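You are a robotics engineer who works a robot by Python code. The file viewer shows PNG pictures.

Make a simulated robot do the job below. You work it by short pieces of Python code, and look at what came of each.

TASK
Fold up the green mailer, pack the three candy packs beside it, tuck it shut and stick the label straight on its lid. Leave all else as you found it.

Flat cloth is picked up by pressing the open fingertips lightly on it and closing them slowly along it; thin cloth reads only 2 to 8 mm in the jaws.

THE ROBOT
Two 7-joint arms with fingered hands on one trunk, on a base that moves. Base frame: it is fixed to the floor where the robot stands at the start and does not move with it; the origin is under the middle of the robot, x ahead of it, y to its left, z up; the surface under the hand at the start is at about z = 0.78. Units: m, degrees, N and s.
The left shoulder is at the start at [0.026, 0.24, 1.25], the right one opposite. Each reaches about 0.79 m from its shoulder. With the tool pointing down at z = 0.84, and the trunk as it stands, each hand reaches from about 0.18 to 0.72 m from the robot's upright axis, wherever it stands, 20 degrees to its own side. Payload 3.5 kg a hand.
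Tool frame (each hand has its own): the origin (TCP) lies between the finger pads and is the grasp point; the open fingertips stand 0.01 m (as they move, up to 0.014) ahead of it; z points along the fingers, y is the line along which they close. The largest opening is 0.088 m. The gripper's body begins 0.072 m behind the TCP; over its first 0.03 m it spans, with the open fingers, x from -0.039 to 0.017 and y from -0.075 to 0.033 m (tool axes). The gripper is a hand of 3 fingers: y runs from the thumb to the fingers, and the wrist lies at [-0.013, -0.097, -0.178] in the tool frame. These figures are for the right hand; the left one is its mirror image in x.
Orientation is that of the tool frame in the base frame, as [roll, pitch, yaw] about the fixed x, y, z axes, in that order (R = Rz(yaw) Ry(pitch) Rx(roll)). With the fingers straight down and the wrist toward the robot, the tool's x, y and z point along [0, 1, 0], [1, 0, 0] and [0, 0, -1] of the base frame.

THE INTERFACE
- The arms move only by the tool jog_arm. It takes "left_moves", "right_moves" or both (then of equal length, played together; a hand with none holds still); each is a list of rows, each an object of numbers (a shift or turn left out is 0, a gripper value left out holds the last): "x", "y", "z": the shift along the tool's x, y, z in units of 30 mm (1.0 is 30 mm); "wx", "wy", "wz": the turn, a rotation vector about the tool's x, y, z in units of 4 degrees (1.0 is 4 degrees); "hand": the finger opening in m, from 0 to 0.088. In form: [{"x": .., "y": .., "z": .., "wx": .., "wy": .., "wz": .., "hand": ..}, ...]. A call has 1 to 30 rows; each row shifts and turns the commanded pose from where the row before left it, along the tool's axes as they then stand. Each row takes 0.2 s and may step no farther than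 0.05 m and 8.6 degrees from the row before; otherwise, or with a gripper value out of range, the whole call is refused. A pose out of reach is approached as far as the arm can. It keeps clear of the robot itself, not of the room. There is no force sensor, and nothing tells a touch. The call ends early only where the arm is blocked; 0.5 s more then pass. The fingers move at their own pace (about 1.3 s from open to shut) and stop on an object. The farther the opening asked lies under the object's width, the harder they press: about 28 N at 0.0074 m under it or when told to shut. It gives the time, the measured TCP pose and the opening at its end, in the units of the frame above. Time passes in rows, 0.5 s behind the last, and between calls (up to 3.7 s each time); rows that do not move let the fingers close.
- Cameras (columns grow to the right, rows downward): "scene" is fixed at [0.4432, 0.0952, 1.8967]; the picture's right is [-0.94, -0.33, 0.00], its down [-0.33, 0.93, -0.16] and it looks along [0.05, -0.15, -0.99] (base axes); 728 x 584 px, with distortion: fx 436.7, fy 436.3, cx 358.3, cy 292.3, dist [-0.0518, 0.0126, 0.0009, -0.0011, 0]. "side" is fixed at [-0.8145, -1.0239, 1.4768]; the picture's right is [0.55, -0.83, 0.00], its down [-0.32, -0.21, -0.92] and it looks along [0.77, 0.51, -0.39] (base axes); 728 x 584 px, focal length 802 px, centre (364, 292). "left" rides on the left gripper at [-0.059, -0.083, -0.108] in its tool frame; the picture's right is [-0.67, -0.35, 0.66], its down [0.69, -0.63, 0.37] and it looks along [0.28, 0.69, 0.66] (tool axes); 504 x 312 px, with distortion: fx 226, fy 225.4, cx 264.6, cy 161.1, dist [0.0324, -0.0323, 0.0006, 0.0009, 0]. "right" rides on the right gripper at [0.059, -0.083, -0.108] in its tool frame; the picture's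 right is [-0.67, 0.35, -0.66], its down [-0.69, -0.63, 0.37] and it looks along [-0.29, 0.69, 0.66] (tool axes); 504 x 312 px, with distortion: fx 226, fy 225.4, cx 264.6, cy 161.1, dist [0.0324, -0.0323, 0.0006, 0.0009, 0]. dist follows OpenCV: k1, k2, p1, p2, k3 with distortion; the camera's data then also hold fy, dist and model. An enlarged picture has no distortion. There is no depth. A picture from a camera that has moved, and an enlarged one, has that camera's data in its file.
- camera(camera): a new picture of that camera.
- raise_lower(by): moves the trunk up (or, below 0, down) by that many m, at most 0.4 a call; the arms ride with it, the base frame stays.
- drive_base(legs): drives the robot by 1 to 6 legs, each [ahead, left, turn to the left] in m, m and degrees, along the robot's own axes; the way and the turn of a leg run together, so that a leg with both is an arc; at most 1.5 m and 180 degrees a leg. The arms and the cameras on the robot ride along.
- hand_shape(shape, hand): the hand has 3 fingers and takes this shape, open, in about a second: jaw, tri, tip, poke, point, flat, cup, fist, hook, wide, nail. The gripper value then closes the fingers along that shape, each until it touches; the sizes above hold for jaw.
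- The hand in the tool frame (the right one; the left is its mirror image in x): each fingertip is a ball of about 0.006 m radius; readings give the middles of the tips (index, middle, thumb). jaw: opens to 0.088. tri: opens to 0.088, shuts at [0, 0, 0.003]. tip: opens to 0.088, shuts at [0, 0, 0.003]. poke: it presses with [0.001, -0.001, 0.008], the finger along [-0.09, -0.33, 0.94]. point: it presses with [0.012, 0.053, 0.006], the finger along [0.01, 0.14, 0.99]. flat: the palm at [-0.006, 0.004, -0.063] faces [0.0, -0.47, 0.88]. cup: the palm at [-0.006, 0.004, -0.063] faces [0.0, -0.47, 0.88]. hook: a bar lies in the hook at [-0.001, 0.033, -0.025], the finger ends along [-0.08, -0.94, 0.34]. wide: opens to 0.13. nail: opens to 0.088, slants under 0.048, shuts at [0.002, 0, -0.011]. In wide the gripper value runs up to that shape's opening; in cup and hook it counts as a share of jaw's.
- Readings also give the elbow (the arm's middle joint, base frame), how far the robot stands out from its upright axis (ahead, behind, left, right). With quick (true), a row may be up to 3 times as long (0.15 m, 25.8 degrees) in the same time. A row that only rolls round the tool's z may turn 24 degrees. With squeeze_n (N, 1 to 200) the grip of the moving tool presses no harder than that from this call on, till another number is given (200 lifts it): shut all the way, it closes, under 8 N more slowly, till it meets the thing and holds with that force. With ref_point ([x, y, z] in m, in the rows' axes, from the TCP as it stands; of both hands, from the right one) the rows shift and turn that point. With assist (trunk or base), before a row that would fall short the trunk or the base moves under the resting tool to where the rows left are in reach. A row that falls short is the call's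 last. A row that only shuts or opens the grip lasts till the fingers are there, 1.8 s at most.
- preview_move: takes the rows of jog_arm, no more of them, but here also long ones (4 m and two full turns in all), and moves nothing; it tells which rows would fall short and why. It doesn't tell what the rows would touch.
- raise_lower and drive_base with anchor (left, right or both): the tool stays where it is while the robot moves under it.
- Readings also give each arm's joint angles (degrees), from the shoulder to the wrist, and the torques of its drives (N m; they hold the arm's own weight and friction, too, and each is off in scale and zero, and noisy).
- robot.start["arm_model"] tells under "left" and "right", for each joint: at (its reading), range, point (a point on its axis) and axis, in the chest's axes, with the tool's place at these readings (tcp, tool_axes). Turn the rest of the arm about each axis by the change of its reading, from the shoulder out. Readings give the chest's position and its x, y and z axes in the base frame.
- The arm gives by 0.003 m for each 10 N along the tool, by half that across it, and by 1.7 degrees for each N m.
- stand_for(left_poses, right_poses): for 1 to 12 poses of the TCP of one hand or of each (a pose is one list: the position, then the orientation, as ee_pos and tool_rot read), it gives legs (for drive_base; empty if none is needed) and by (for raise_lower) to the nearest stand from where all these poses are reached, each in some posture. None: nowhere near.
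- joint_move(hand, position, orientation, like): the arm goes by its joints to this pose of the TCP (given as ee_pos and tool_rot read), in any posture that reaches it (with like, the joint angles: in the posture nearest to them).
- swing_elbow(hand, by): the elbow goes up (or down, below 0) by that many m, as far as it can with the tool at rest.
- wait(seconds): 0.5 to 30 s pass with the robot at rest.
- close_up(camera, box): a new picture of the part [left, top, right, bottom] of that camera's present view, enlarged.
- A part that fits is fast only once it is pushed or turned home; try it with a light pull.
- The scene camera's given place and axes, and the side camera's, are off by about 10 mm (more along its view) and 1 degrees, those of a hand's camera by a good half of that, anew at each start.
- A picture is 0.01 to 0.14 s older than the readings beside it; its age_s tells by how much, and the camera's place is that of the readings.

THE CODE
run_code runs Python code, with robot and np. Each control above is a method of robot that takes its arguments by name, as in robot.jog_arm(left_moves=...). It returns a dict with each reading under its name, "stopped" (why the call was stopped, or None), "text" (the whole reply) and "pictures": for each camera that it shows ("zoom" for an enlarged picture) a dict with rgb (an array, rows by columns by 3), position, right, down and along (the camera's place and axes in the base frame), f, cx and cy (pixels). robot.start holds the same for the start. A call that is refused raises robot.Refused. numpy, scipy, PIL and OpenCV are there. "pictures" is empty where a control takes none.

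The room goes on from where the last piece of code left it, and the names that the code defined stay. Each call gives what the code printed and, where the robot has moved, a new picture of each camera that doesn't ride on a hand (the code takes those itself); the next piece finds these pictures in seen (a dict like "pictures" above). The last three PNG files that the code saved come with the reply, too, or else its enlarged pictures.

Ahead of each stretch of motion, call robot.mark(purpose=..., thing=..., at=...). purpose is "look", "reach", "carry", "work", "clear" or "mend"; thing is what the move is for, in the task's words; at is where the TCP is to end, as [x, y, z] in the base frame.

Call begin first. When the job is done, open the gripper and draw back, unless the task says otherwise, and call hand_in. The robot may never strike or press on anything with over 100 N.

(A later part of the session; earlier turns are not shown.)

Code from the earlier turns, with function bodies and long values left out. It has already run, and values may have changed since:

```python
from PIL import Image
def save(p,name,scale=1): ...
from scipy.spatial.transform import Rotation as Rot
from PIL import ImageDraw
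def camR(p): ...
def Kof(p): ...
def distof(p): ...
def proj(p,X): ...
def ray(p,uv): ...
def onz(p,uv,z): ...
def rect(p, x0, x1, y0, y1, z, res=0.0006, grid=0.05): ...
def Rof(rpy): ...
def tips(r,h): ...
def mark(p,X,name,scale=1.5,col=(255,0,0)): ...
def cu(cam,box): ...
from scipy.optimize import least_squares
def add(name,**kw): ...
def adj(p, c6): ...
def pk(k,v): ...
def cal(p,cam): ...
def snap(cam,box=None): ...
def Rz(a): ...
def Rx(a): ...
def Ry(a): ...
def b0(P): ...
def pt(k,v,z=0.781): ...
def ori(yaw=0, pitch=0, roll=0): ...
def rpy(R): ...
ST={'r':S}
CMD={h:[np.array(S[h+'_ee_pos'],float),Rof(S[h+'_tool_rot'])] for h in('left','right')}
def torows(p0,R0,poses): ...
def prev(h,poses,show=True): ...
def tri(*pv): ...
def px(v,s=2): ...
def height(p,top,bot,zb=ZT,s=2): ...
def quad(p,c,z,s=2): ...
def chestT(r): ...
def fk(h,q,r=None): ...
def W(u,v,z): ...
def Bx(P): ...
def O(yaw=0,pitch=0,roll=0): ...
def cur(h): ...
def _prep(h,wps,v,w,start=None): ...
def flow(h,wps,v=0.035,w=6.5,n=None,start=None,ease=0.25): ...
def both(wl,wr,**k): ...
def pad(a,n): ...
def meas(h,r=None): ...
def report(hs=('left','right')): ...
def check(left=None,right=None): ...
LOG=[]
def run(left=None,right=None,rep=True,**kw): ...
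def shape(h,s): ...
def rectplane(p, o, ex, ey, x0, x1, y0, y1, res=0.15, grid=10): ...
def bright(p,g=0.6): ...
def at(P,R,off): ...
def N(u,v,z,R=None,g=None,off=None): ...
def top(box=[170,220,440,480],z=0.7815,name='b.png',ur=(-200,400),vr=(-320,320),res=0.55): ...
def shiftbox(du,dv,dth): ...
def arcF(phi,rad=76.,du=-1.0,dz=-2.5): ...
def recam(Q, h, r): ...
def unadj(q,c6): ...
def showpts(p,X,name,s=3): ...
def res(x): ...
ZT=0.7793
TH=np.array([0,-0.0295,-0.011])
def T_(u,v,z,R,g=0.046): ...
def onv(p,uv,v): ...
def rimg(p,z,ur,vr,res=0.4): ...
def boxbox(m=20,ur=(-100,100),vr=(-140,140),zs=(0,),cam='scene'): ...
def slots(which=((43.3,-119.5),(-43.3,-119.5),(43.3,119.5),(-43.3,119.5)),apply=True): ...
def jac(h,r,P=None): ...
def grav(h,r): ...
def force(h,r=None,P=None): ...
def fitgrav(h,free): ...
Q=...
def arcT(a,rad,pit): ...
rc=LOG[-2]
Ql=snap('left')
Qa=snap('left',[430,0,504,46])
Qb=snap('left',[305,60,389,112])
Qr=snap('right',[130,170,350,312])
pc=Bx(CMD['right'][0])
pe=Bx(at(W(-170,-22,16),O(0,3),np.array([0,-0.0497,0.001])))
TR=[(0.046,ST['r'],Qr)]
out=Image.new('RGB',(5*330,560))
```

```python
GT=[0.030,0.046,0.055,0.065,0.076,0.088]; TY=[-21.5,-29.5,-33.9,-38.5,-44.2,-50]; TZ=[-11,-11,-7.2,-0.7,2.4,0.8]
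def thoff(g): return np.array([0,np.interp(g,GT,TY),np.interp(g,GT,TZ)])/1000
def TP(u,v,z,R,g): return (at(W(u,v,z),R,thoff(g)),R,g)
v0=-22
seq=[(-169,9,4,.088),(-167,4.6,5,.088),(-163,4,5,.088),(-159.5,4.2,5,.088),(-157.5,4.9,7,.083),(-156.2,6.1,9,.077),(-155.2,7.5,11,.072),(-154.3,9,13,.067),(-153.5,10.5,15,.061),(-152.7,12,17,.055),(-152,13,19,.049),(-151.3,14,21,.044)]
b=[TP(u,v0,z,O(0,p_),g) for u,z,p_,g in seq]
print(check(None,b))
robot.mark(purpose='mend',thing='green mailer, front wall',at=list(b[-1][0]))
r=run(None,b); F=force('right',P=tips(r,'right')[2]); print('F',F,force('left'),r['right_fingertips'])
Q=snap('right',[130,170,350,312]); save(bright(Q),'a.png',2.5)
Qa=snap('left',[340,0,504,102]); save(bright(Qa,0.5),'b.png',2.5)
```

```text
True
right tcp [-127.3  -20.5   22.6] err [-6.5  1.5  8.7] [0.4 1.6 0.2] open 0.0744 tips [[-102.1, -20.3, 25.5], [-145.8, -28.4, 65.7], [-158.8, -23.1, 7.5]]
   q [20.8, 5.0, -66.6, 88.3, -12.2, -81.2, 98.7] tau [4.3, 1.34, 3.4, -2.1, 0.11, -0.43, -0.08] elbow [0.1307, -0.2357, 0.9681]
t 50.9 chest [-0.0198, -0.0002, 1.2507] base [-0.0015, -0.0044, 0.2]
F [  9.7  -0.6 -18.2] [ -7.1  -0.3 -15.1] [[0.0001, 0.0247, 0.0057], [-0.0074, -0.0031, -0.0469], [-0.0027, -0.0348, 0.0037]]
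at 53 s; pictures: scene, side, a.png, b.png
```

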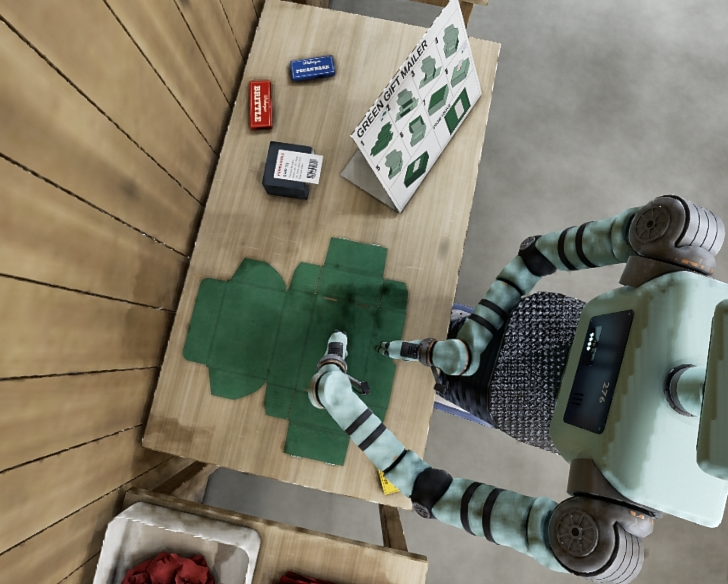

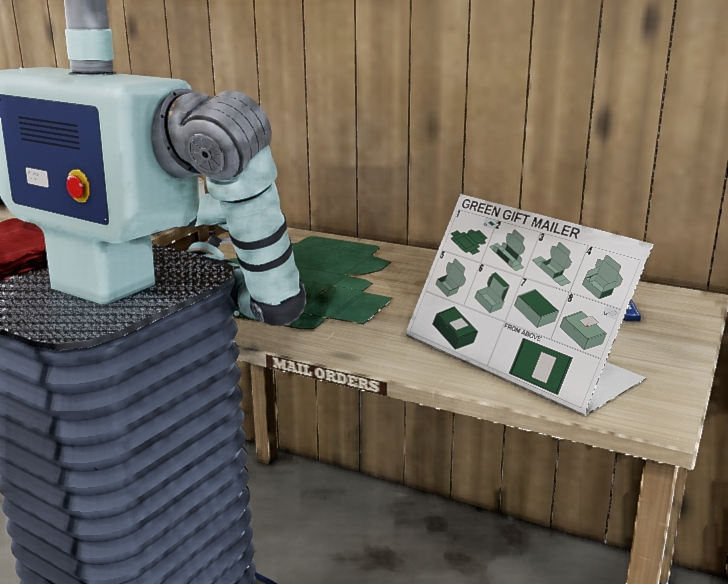

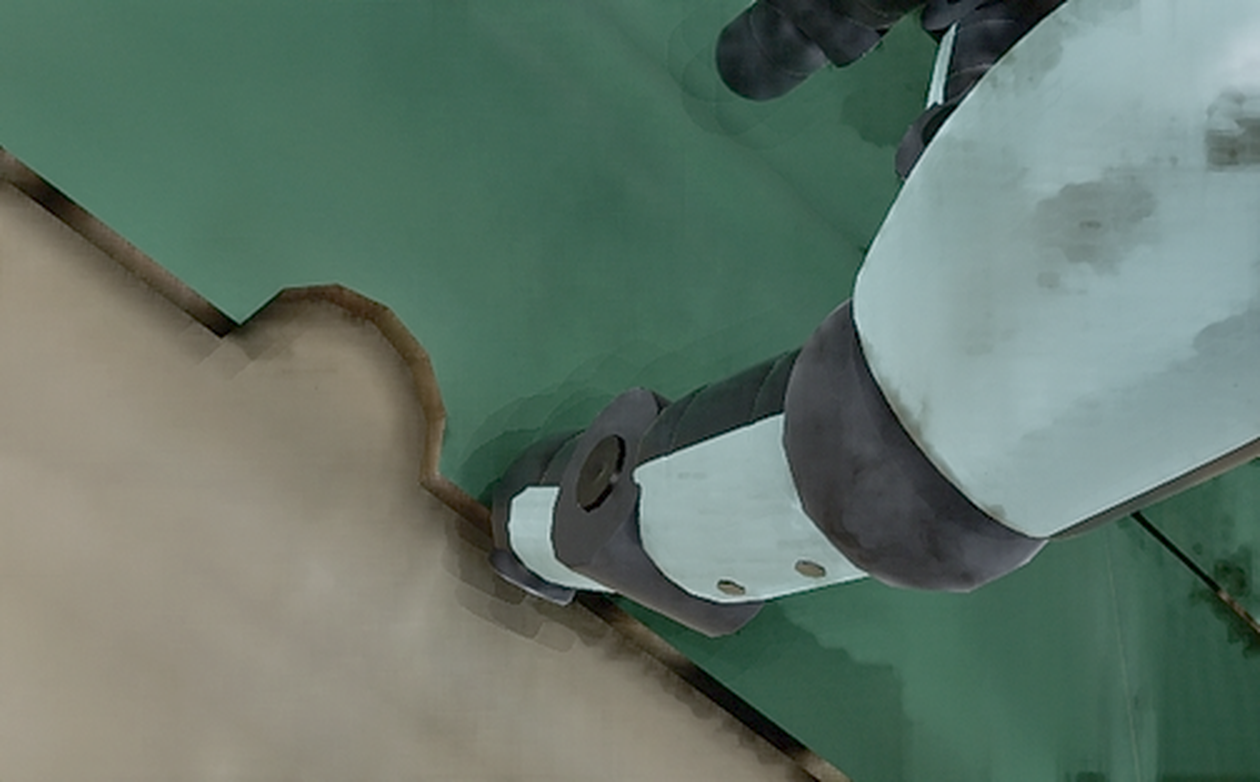

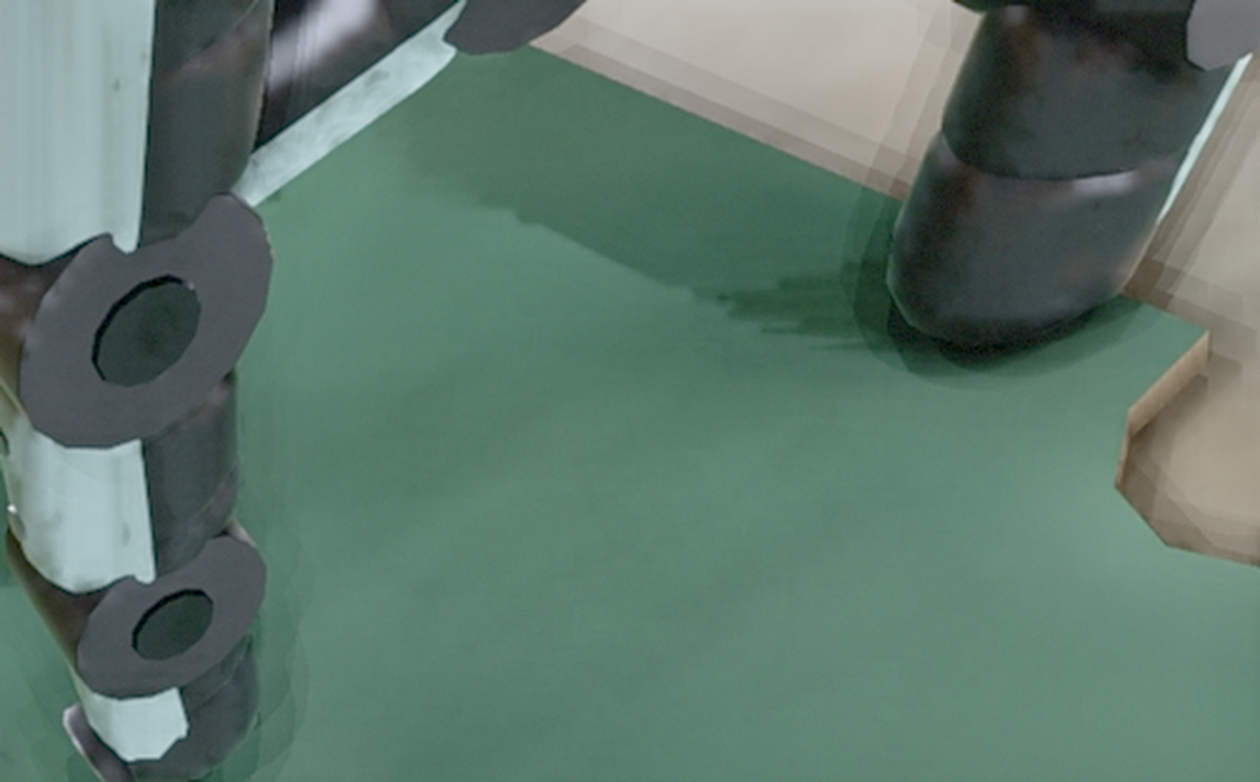

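```python
slots(which=((43.3,-119.5),(-43.3,-119.5)))
v0=-22; g=0.088
pc=CMD['right'][0]
b=[(pc+[0,0,0.011],CMD['right'][1],0.058),(pc+[0,0,0.02],O(0,17),0.072),TP(-170,v0,16,O(0,11),g),TP(-170,v0,12,O(0,5),g),TP(-169,v0,7,O(0,4),g)]
seq=[(-167,4.4,4),(-163,3.8,4),(-159.5,3.8,4),(-157,4.2,6),(-155.7,5.2,11),(-154.7,6.6,16),(-153.8,8.4,21),(-153,10.5,25),(-152.3,13,28)]
b+=[TP(u,v0,z,O(0,p_),g) for u,z,p_ in seq]
def arcP(a,rad,pit): return TP(-81-rad*np.cos(np.radians(a)),v0,2+rad*np.sin(np.radians(a)),O(0,pit),g)
b2=[arcP(*x) for x in((13,71.3,29),(19,70.5,29),(26,69.8,28),(34,69,26),(43,68.3,23),(52,67.5,20))]
print(check(None,b+b2))
robot.mark(purpose='mend',thing='green mailer, front wall',at=list(b2[-1][0]))
r=run(None,b); F=force('right',P=tips(r,'right')[2]); print('F',F,force('left'),r['right_fingertips'])
Q=snap('right',[130,170,350,312]); save(bright(Q),'a.png',2.5)
if F[0]>2.5 and F[2]>-0.7:
    r=run(None,b2); F=force('right',P=tips(r,'right')[2]); print('F',F,force('left'),r['right_fingertips'])
    Q2=snap('right'); save(bright(Q2),'b.png',2.5)
Qa=snap('left'); save(bright(Qa),'c.png',2.5)
```

```text
(43.3, -119.5) [  43.3 -119.6] 32.8 4.0 True
(-43.3, -119.5) [ -43.3 -119.5] 32.8 4.0 True
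shift [ 0.1 -0. ] -0.04
True
right tcp [-109.8  -23.4   39.2] err [-1.2 -1.4  2. ] [ 0.  -0.1 -0.1] open 0.0793 tips [[-67.5, -23.9, 58.5], [-130.3, -30.2, 72.6], [-151.3, -23.6, 14.7]]
   q [21.4, 5.4, -68.1, 87.3, -22.0, -80.0, 103.6] tau [6.43, -3.92, 2.3, 4.0, -0.46, -0.22, 0.16] elbow [0.1355, -0.2334, 0.9677]
t 58.4 chest [-0.0165, -0.0003, 1.2501] base [-0.0015, -0.0044, 0.2]
F [ 0.8  0.4 -0.9] [  0.1  -1.2 -18.9] [[-0.0004, 0.0464, 0.0029], [-0.0068, -0.0024, -0.0391], [-0.0003, -0.0482, 0.002]]
at 60 s; pictures: scene, side, a.png, c.png
```

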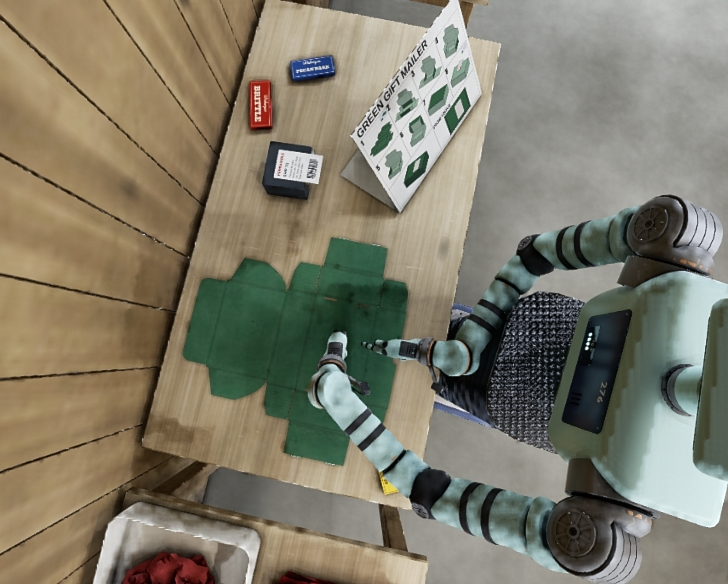

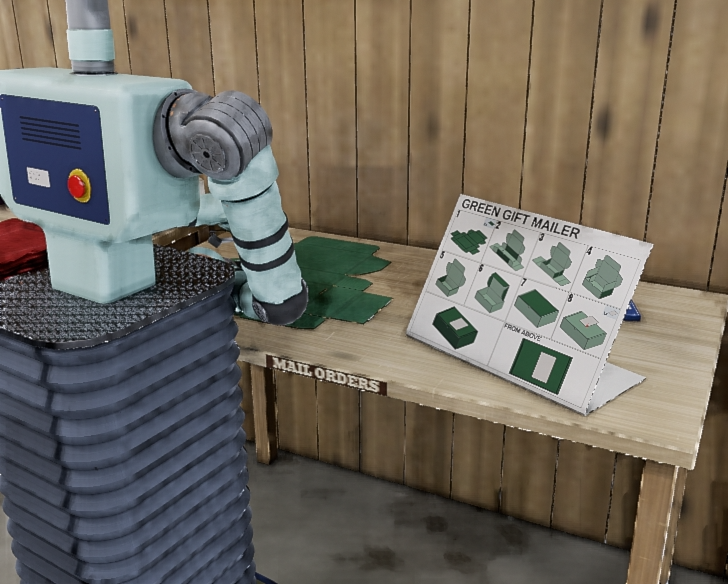

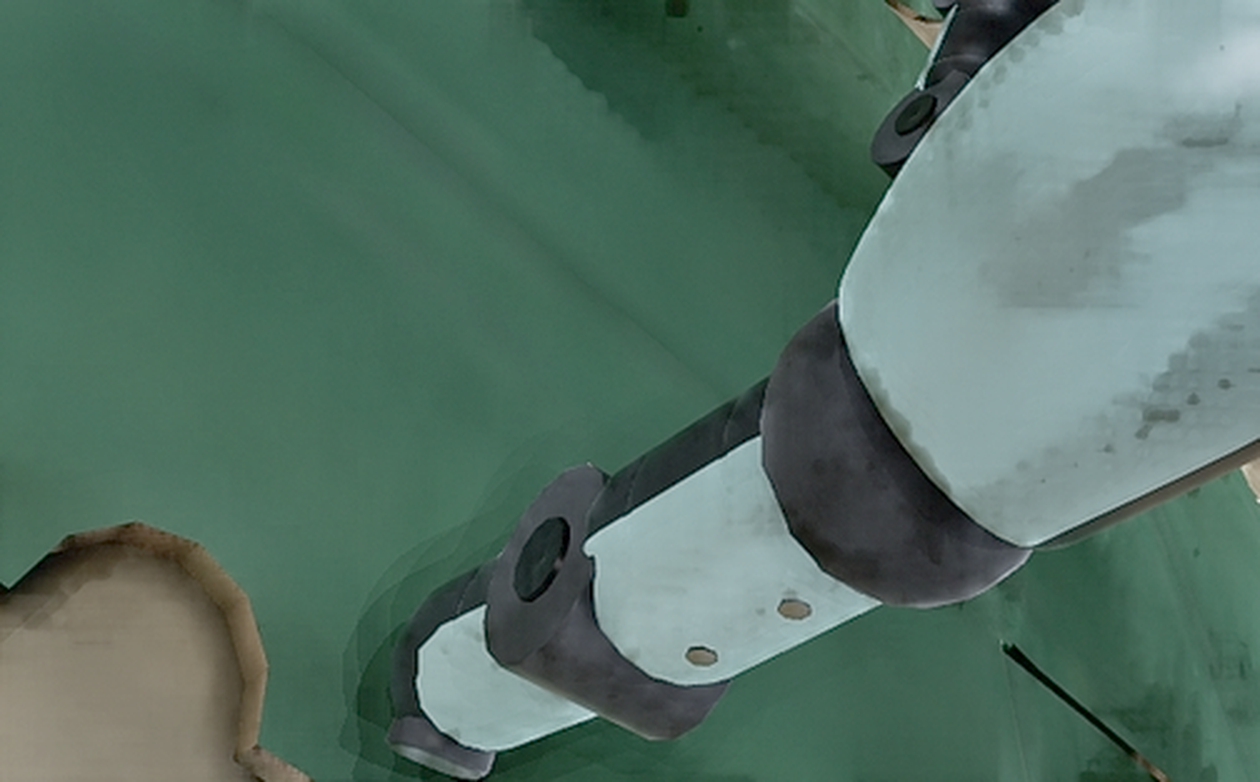

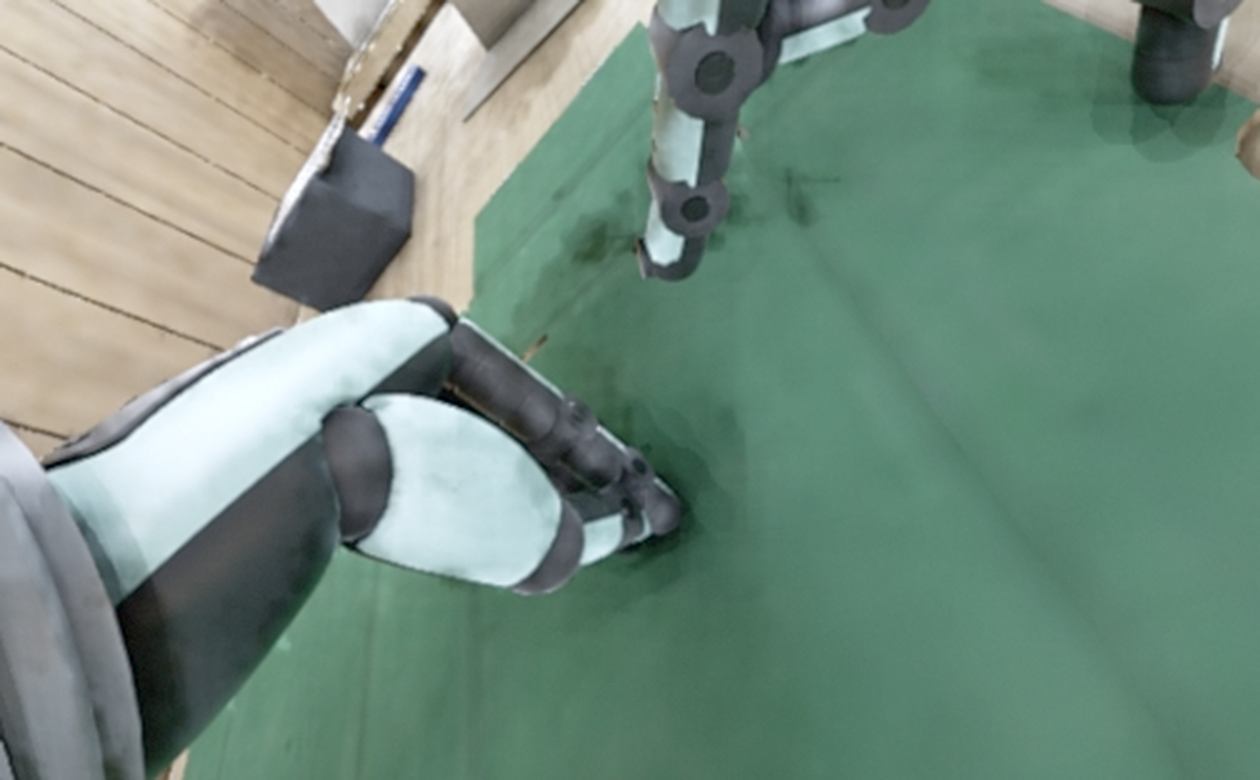

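```python
v0=-22; R8=O(0,7)
pl=Bx(CMD['left'][0]); RL=CMD['left'][1]
wl=[(W(pl[0],pl[1],20),RL,0.0),(W(50,-13,28),RL,0.0),(W(106,-16,20),RL,0.0)]
wr=[TP(-158,v0,28,O(0,24),0.07),TP(-168,v0,28,O(0,14),0.05),T_(-171,v0,20,R8)]
a,b=both(wl,wr,v=0.03)
a+=[(W(106,-16,z),RL,0.0) for z in(13,7,3,1.5)]
b+=[T_(-171,v0,16,R8),T_(-171,v0,12,R8),T_(-171,v0,8,R8),T_(-170,v0,5,R8),T_(-167,v0,4.3,R8),T_(-163.5,v0,4.3,R8),T_(-160.5,v0,4.5,R8)]
def arcB(a,rad): return T_(81-rad*np.cos(np.radians(a))-7.5,v0,1.2+8.2-1.5+rad*np.sin(np.radians(a)),R8)
b2=[T_(-159,v0,7.5,R8)]+[arcB(*x) for x in((1.5,232),(4.5,231.5),(9,231),(15,230.5),(21,230),(27,229.5),(32,229))]
print(len(a),len(b),check(a,b+b2),[np.round(Bx(q[0]+R8@TH),1).tolist() for q in b2])
if check(a,b+b2):
    robot.mark(purpose='mend',thing='green mailer, front edge',at=list(b[-1][0]))
    r=run(a,b); F=force('right',P=tips(r,'right')[2]); print('F',F,force('left'),r['right_fingertips'])
    Q=snap('right',[130,170,350,312]); save(bright(Q),'a.png',2.5)
    if F[0]>2.5:
        robot.mark(purpose='work',thing='green mailer, back crease',at=list(b2[-1][0]))
        r=run(None,b2); F=force('right',P=tips(r,'right')[2]); print('F',F,force('left'),r['right_fingertips'])
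        Q2=snap('right'); save(bright(Q2),'b.png',2.5)
```

```text
left hand would fall short: row 5, 6, 7, 8 (row 5: the arm is stretched; short by 0.007 m and 0.0 degrees; the last pose is in reach with the trunk moved by -0.15 m; with assist the robot looks for a place from which the rows are in reach)
left fingertips at the last pose, as now bent (base frame): [[0.598, 0.101, 0.782], [0.612, 0.103, 0.781], [0.606, 0.1, 0.783]]
right fingertips at the last pose, as now bent (base frame): [[0.456, 0.076, 0.905], [0.404, 0.063, 0.941], [0.362, 0.065, 0.895]]
10 13 False [[-159.0, -22.0, 7.5], [-158.4, -22.0, 14.0], [-157.3, -22.0, 26.1], [-154.7, -22.0, 44.0], [-149.1, -22.0, 67.6], [-141.2, -22.0, 90.3], [-131.0, -22.0, 112.1], [-120.7, -22.0, 129.3]]
left hand would fall short: row 5, 6, 7, 8 (row 5: the arm is stretched; short by 0.007 m and 0.0 degrees; the last pose is in reach with the trunk moved by -0.15 m; with assist the robot looks for a place from which the rows are in reach)
left fingertips at the last pose, as now bent (base frame): [[0.598, 0.101, 0.782], [0.612, 0.103, 0.781], [0.606, 0.1, 0.783]]
right fingertips at the last pose, as now bent (base frame): [[0.456, 0.076, 0.905], [0.404, 0.063, 0.941], [0.362, 0.065, 0.895]]
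at 63 s; pictures: scene, side
```

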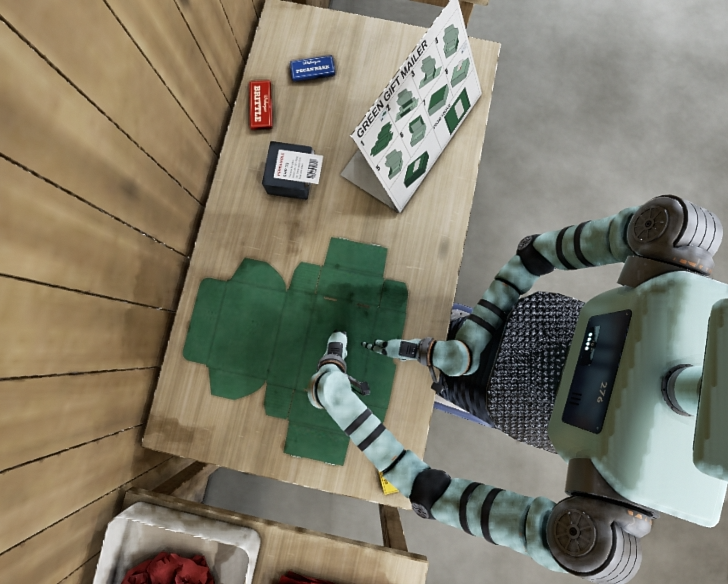

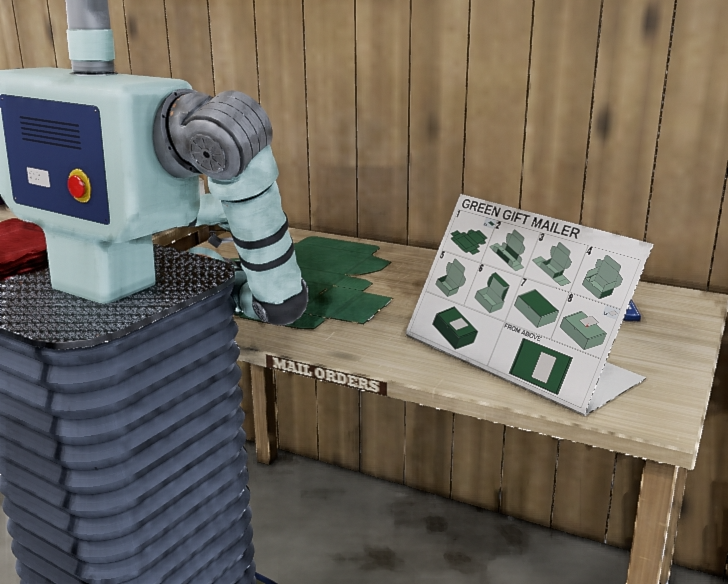

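```python
RL=O(-48)
wl=[(W(pl[0],pl[1],20),O(-78),0.0),(W(50,-13,28),O(-62),0.0),(W(106,-16,20),RL,0.0)]
a,b=both(wl,wr,v=0.03)
a+=[(W(106,-16,z),RL,0.0) for z in(13,7,3,1.5)]
b+=[T_(-171,v0,16,R8),T_(-171,v0,12,R8),T_(-171,v0,8,R8),T_(-170,v0,5,R8),T_(-167,v0,4.3,R8),T_(-163.5,v0,4.3,R8),T_(-160.5,v0,4.5,R8)]
if check(a,b+b2):
    robot.mark(purpose='mend',thing='green mailer, front edge',at=list(b[-1][0]))
    r=run(a,b); F=force('right',P=tips(r,'right')[2]); print('F',F,force('left'),r['right_fingertips'])
    Q=snap('right',[130,170,350,312]); save(bright(Q),'a.png',2.5)
    if F[0]>2.5:
        robot.mark(purpose='work',thing='green mailer, back crease',at=list(b2[-1][0]))
        r=run(None,b2); F=force('right',P=tips(r,'right')[2]); print('F',F,force('left'),r['right_fingertips'])
        Q2=snap('right'); save(bright(Q2),'b.png',2.5)
```

```text
left tcp [105.5 -20.1  11. ] err [-0.5 -4.1  9.5] [-0.  -0.4  0.1] open 0.0 tips [[99.7, -22.4, 10.1], [111.5, -14.4, 10.6], [107.0, -19.4, 11.6]]
   q [52.3, 9.3, -26.6, 29.7, 66.6, -46.8, -24.5] tau [4.97, 1.32, -0.85, -1.94, -0.66, -1.05, -0.21] elbow [0.2811, 0.2354, 1.0725]
right tcp [-132.9  -20.9    0.2] err [-3.1  1.1  3. ] [ 0.3 -0.1  0.1] open 0.047 tips [[-104.9, -21.0, 14.6], [-140.1, -28.0, 38.7], [-164.1, -21.5, 7.0]]
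   q [20.5, 2.2, -60.5, 85.4, 0.8, -82.7, 89.3] tau [7.36, -3.37, 3.06, 2.3, -0.46, -0.05, 0.08] elbow [0.1325, -0.2183, 0.9675]
t 68.0 chest [-0.0182, -0.0008, 1.2503] base [-0.0015, -0.0044, 0.2]
F [ 5.3  0.9 -6. ] [  1.   -0.5 -19. ] [[0.0, 0.0296, -0.0108], [-0.0068, -0.0024, -0.0391], [-0.0005, -0.0301, -0.0106]]
right tcp [-95.6 -23.2 125.4] err [-5.5 -1.2  3.5] [ 0.3 -0.1  0.1] open 0.0456 tips [[-67.6, -23.2, 139.8], [-102.8, -30.2, 163.9], [-125.4, -22.8, 133.6]]
   q [27.5, -1.2, -50.1, 99.3, 17.1, -104.5, 83.6] tau [10.45, -1.15, 5.08, 1.56, -1.74, -0.17, 0.14] elbow [0.1656, -0.2016, 0.9813]
t 70.1 chest [-0.0177, -0.0006, 1.2495] base [-0.0015, -0.0044, 0.2]
F [14.  -0.7 -5.3] [ -5.7   0.7 -15.6] [[0.0, 0.0296, -0.0108], [-0.0068, -0.0024, -0.0391], [0.0005, -0.0285, -0.0118]]
at 70 s; pictures: scene, side, a.png, b.png
```

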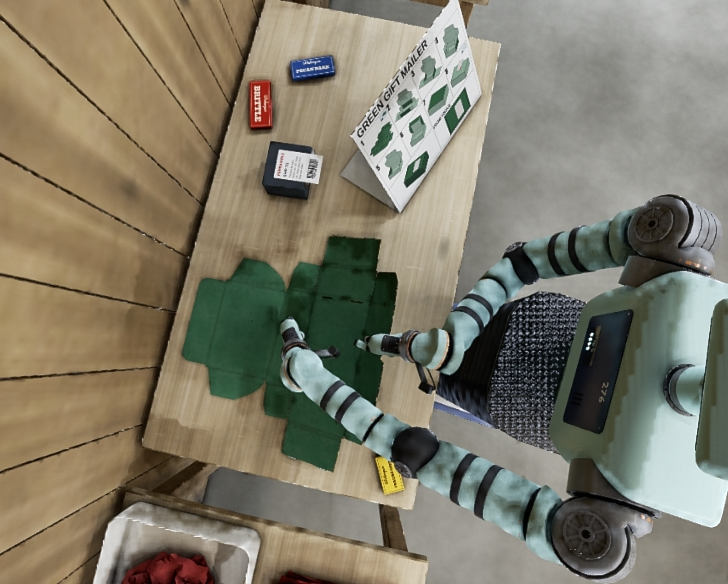

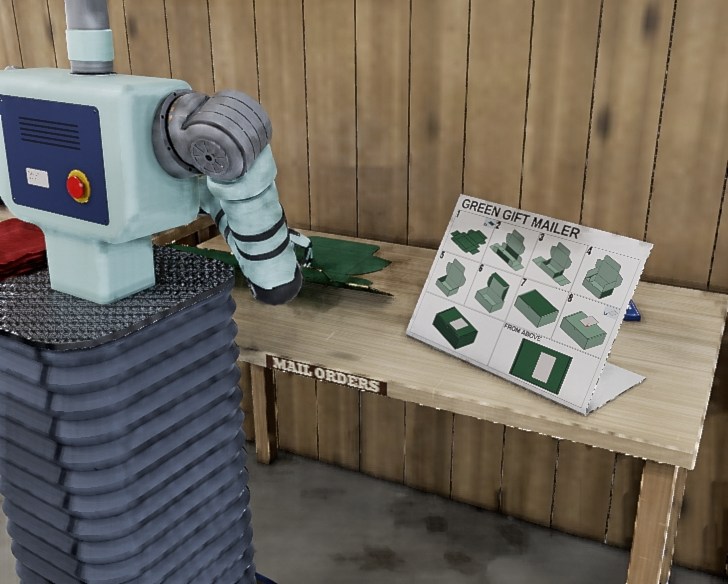

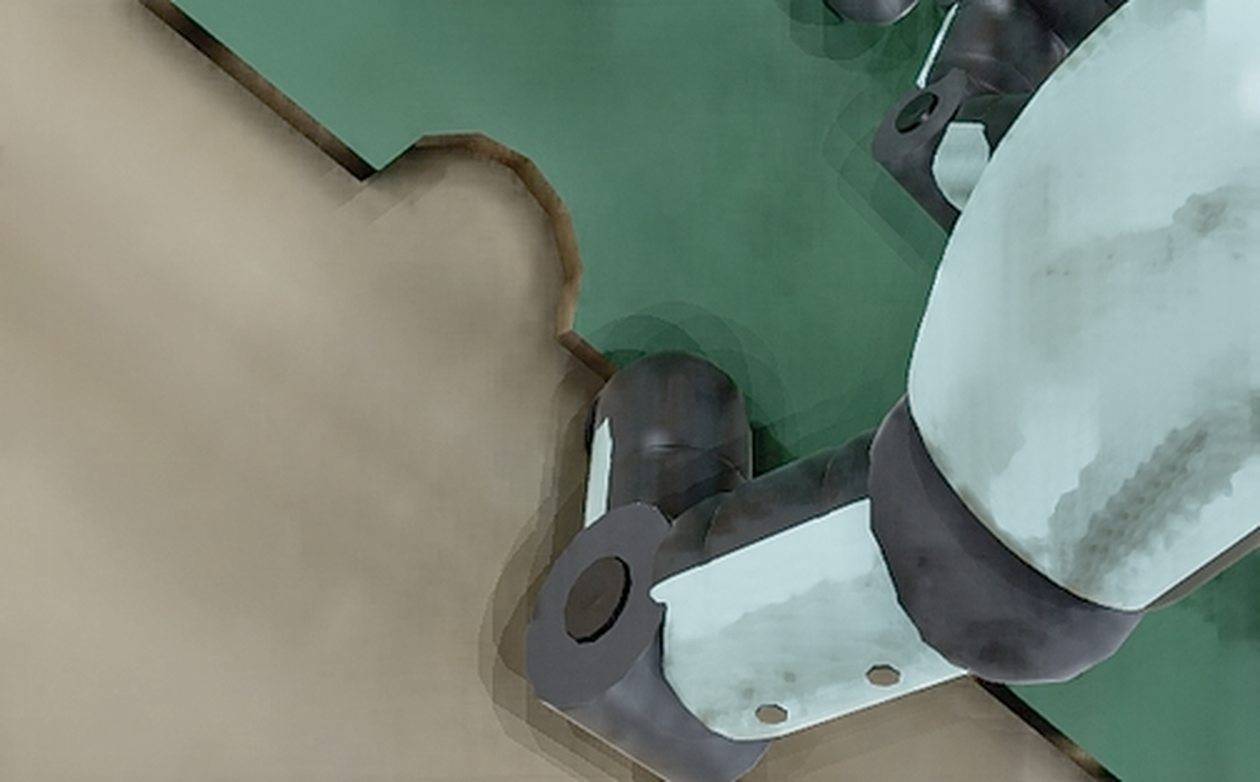

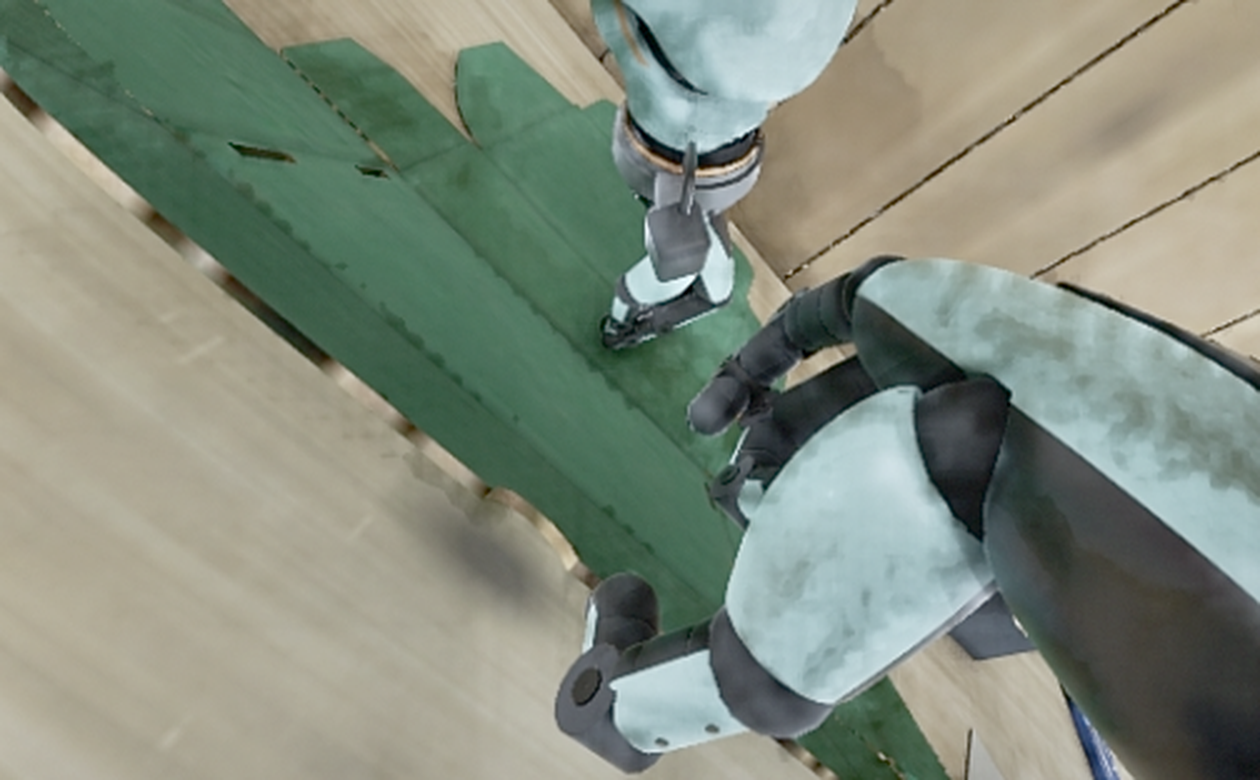

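```python
def camsave(cam,box,name,s=2,g=0.7):
    p=snap(cam,box); save(bright(p,g),name,s); return p
Zs=camsave('side',[180,205,400,330],'a.png')
Zt=camsave('scene',[255,220,425,356],'b.png')
```

```text
at 70 s; pictures: a.png, b.png
```

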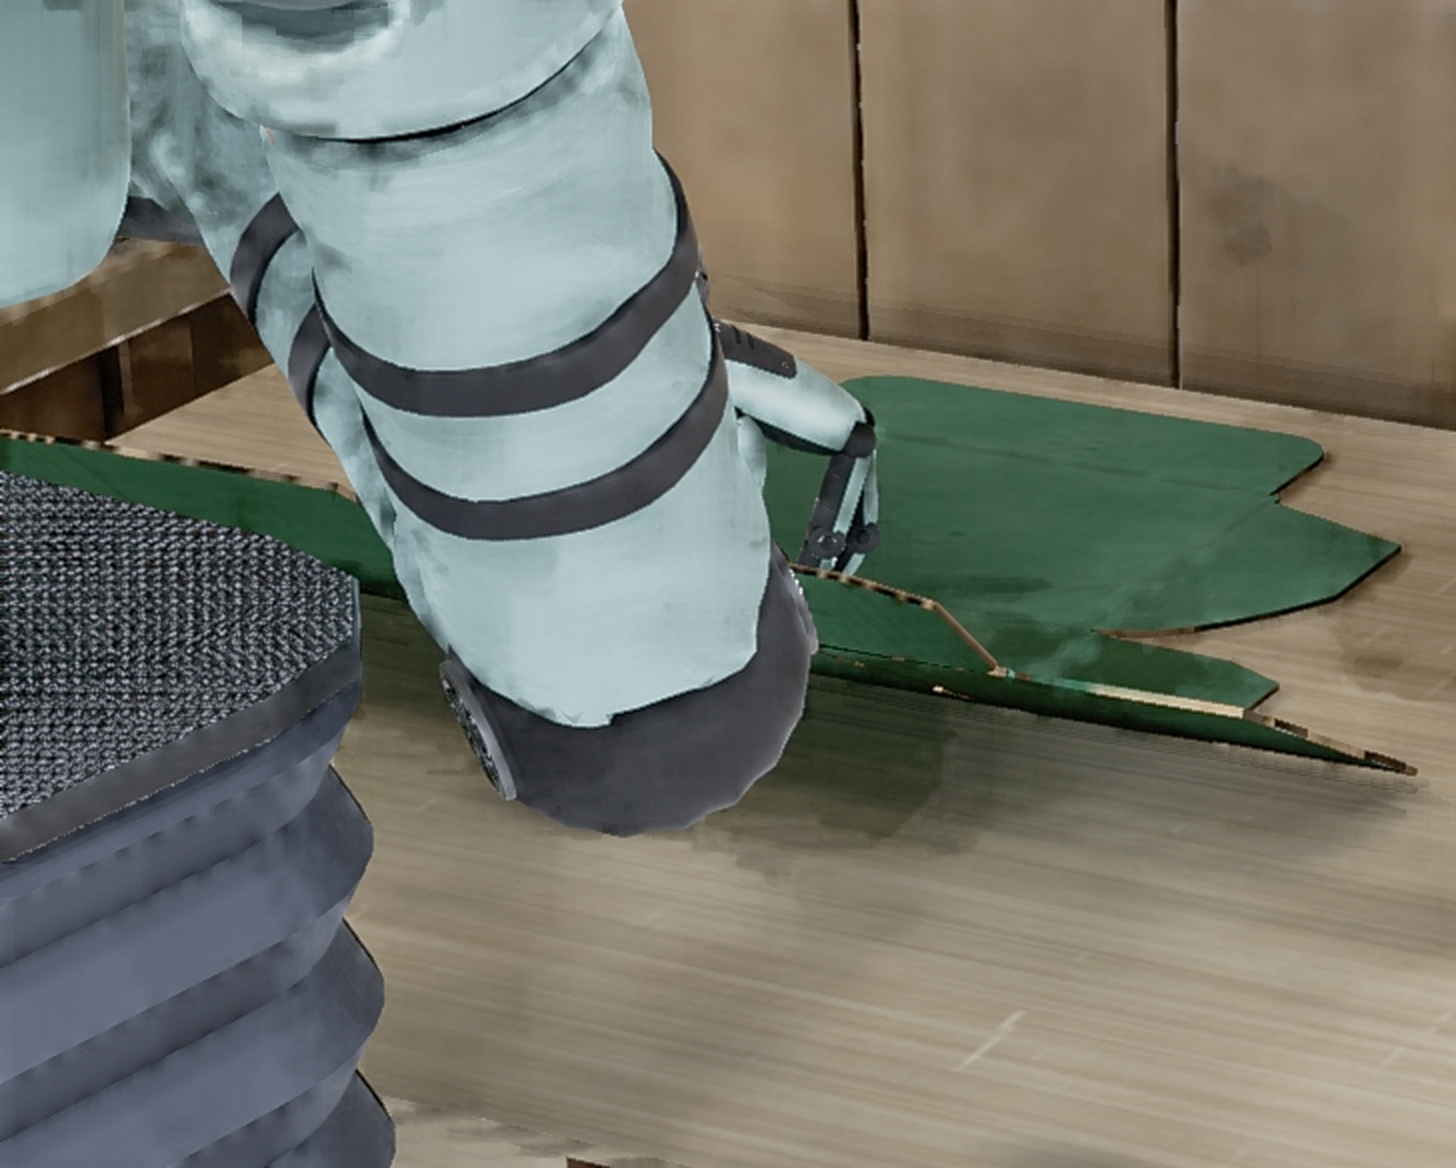

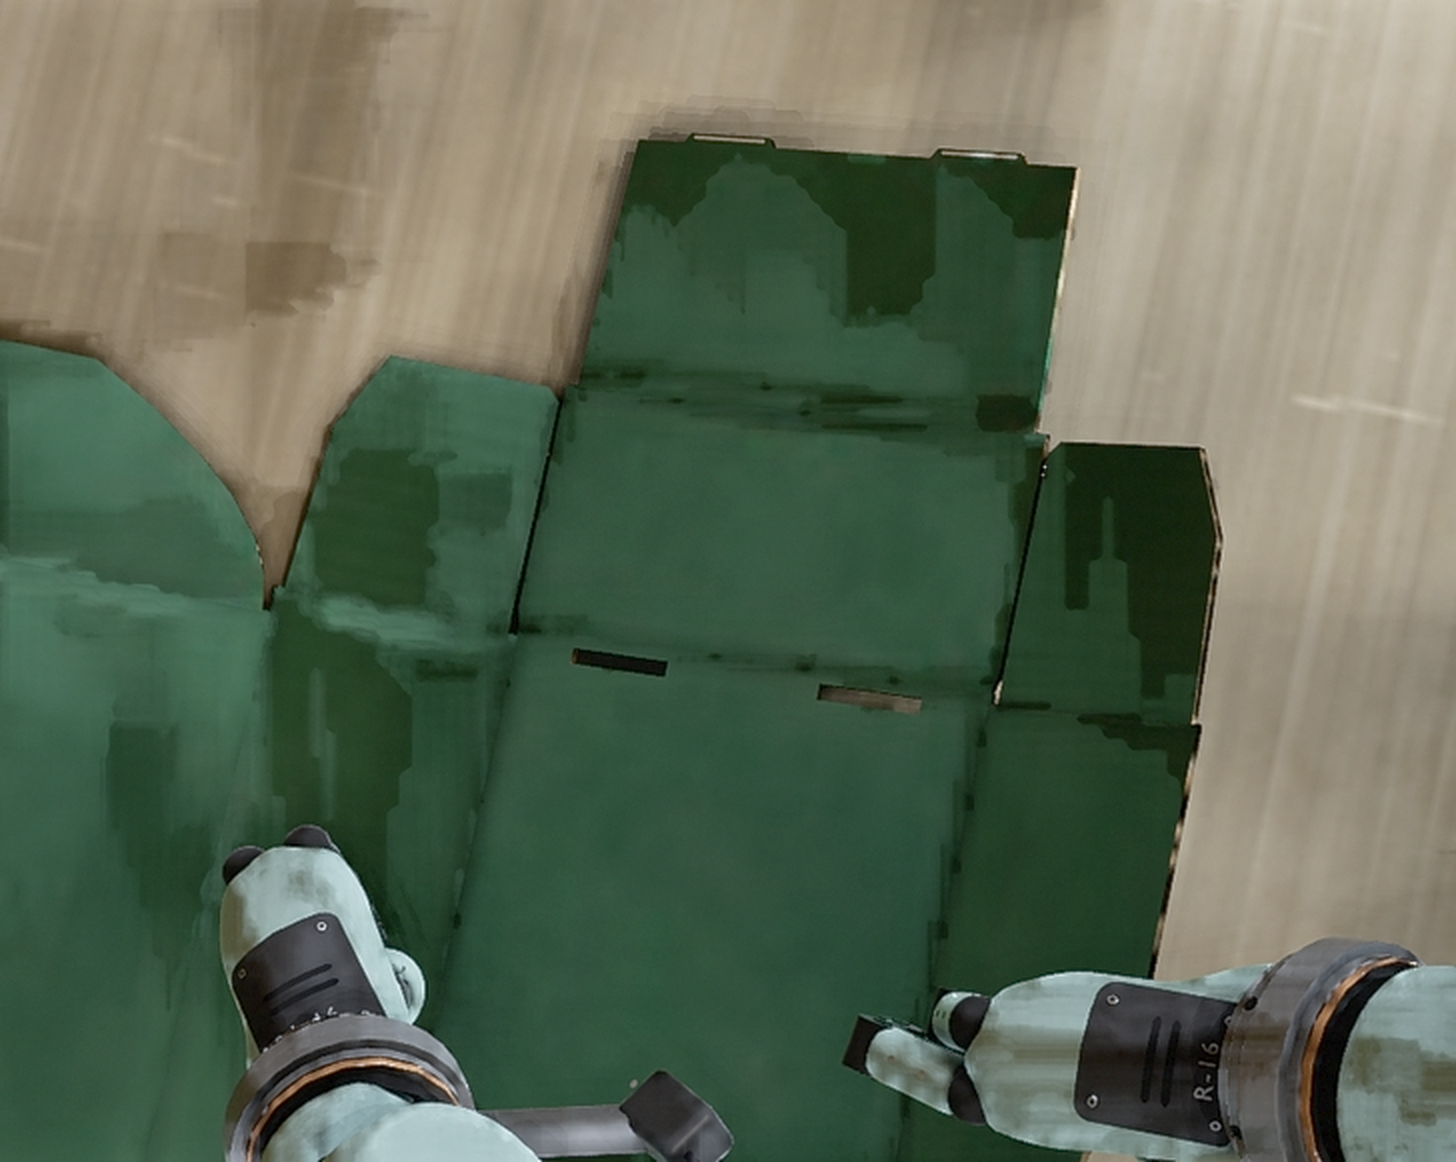

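```python
# panels in flat coordinates (mm), hinge = (point, axis) so that a positive angle folds up
def mir(P): return [(u,-v) for u,v in P]
PAN={'base':(None,None,None,[(-81,-127),(81,-127),(81,127),(-81,127)]),
 'front':('base',(-81,0),(0,1),[(-81,-123.7),(-157,-123.7),(-157,-11),(-147,0),(-157,11),(-157,123.7),(-81,123.7)]),
 'back':('base',(81,0),(0,-1),[(81,-123.7),(157.5,-123.7),(157.5,123.7),(81,123.7)]),
 'lid':('back',(157.5,0),(0,-1),[(157.5,-116),(317,-116),(317,116),(157.5,116)]),
 'tuck':('lid',(317,0),(0,-1),[(317,-111),(368,-111),(382,-105),(387.5,-91),(387.5,91),(382,105),(368,111),(317,111)])}
for s,n in((1,'L'),(-1,'R')):
    f=(lambda P:P) if s>0 else mir
    PAN['ef'+n]=('front',(0,123.7*s),(s,0),f([(-85,123.7),(-85,196),(-89.5,200),(-139,200),(-151.4,176),(-155,123.7)]))
    PAN['eb'+n]=('back',(0,123.7*s),(s,0),f([(85,123.7),(85,196),(89.5,200),(139,200),(151.4,176),(155,123.7)]))
    PAN['out'+n]=('base',(0,127*s),(s,0),f([(-83,127),(-83,202.5),(83,202.5),(83,127)]))
    PAN['top'+n]=('out'+n,(0,202.5*s),(s,0),f([(-79.3,202.5),(-79,210),(79,210),(79.3,202.5)]))
    PAN['in'+n]=('top'+n,(0,210*s),(s,0),f([(-79,210),(-75.6,280.6),(-59,280.6),(-57,284),(-29.5,284),(-28,280.6),(28,280.6),(29.5,284),(57,284),(59,280.6),(75.6,280.6),(79,210)]))
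    PAN['fl'+n]=('lid',(0,116*s),(s,0),f([(159,116),(161,126),(169.7,140),(188,158.5),(206,169.7),(227,180.6),(287,180.2),(311,116)]))
HZ=1.4  # hinge height in the board
ANG={k:0. for k in PAN if k!='base'}
def ptf(name,A):
    if name=='base':
        R=Rz(A.get('dth',0))@Ry(A.get('tv',0))@Rx(A.get('tu',0)); return R,np.array([A.get('du',0),A.get('dv',0),A.get('dz',0)])
    par,h,ax,_=PAN[name]; R,t=ptf(par,A); h=np.array([h[0],h[1],HZ]); Ri=Rot.from_rotvec(np.radians(A[name])*np.array([ax[0],ax[1],0.])).as_matrix()
    return R@Ri,R@(h-Ri@h)+t
def mp(name,u,v,A=None,z=2.8):
    R,t=ptf(name,A or ANG); return R@np.array([u,v,z])+t
def overlay(p,name,A=None,s=2,g=0.7,extra=None):
    A=A or ANG; im=Image.fromarray(bright(p,g)['rgb']); im=im.resize((int(im.width*s),int(im.height*s)),Image.LANCZOS); d=ImageDraw.Draw(im)
    polys=[(k,v[3]) for k,v in PAN.items()]+[('base',[(a*26.5,b*119.5),(a*60,b*119.5)]) for a in(1,-1) for b in(1,-1)]
    for k,P in polys:
        X=np.array([mp(k,u,v,A) for u,v in P+P[:1]])
        for X0,X1 in zip(X,X[1:]):
            n=max(2,int(np.linalg.norm(X1-X0)/3)); uv=(proj(p,[W(*q) for q in np.linspace(X0,X1,n)])+0.5)*s
            for u,v in uv:
                if u>-100: d.ellipse([u-.8,v-.8,u+.8,v+.8],fill=(255,60,60))
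    if extra is not None:
        for u,v in (proj(p,extra)+0.5)*s: d.ellipse([u-4,v-4,u+4,v+4],outline=(255,255,0))
    im.save(name)
def fit(O_,free,A=None,apply=True,prior=None):
    A=dict(A or ANG)
    def rs(x):
        B={**A,**dict(zip(free,x))}; r=[]
        for p,s,uv,(k,u,v,*z) in O_:
            X=W(*mp(k,u,v,B,*z)); r+=list((proj(p,X)[0]-px(uv,s))/p['f']*np.linalg.norm(X-p['position'])*1000)
        r+=[(xi-A.get(k,0))*(prior or {}).get(k,0.003) for k,xi in zip(free,x)]
        return np.array(r)
    so=least_squares(rs,[A.get(k,0)+0.01 for k in free]); B={**A,**dict(zip(free,so.x))}
    sd=np.sqrt(np.diag(np.linalg.inv(so.jac.T@so.jac)))*0.6
    print({k:(round(float(B[k]),1),round(float(e),1)) for k,e in zip(free,sd)},'res mm',np.round(np.linalg.norm(so.fun[:2*len(O_)].reshape(-1,2),axis=1),1).tolist())
    if apply:
        shiftbox(B.pop('du',0),B.pop('dv',0),B.pop('dth',0)); ANG.update(B)
    return B
A=dict(ANG,back=28,tv=28,dz=38,du=9,front=10)
O_=[(Zt,2,(573,656),('base',60,-119.5)),(Zt,2,(666,669),('base',26.4,-119.5)),(Zt,2,(819,692),('base',-26.5,-119.5)),(Zt,2,(921,706),('base',-60.3,-119.5)),
 (Zt,2,(640,140),('inR',75.6,-280.6)),(Zt,2,(1074,168),('inR',-75.6,-280.6)),(Zt,2,(1200,449),('efR',-139,-200)),(Zt,2,(1217,540),('efR',-151.4,-176)),(Zt,2,(1197,724),('front',-157,-123.7)),(Zt,2,(391,356),('ebR',139,-200)),(Zt,2,(267,610),('lid',159,-116)),
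 (Zs,2,(1247,711),('inR',-75.6,-280.6)),(Zs,2,(1416,770),('inR',75.6,-280.6)),(Zs,2,(936,601),('efR',-139,-200)),(Zs,2,(1279,683),('ebR',139,-200)),(Zs,2,(1400,544),('flR',287,-180.2))]
B=fit(O_,['du','dv','dz','dth','tv','back','front','outR'],A,apply=False)
overlay(Zs,'a.png',B); overlay(Zt,'b.png',B)
```

```text
{'du': (10.5, 0.3), 'dv': (0.2, 0.2), 'dz': (38.2, 0.5), 'dth': (-0.0, 0.1), 'tv': (27.9, 0.2), 'back': (28.0, 0.4), 'front': (13.6, 0.7), 'outR': (0.8, 0.2)} res mm [0.2, 0.3, 0.1, 0.4, 0.8, 0.6, 0.5, 1.7, 0.3, 0.1, 0.6, 1.6, 0.1, 0.8, 0.1, 0.3]
at 70 s; pictures: a.png, b.png
```

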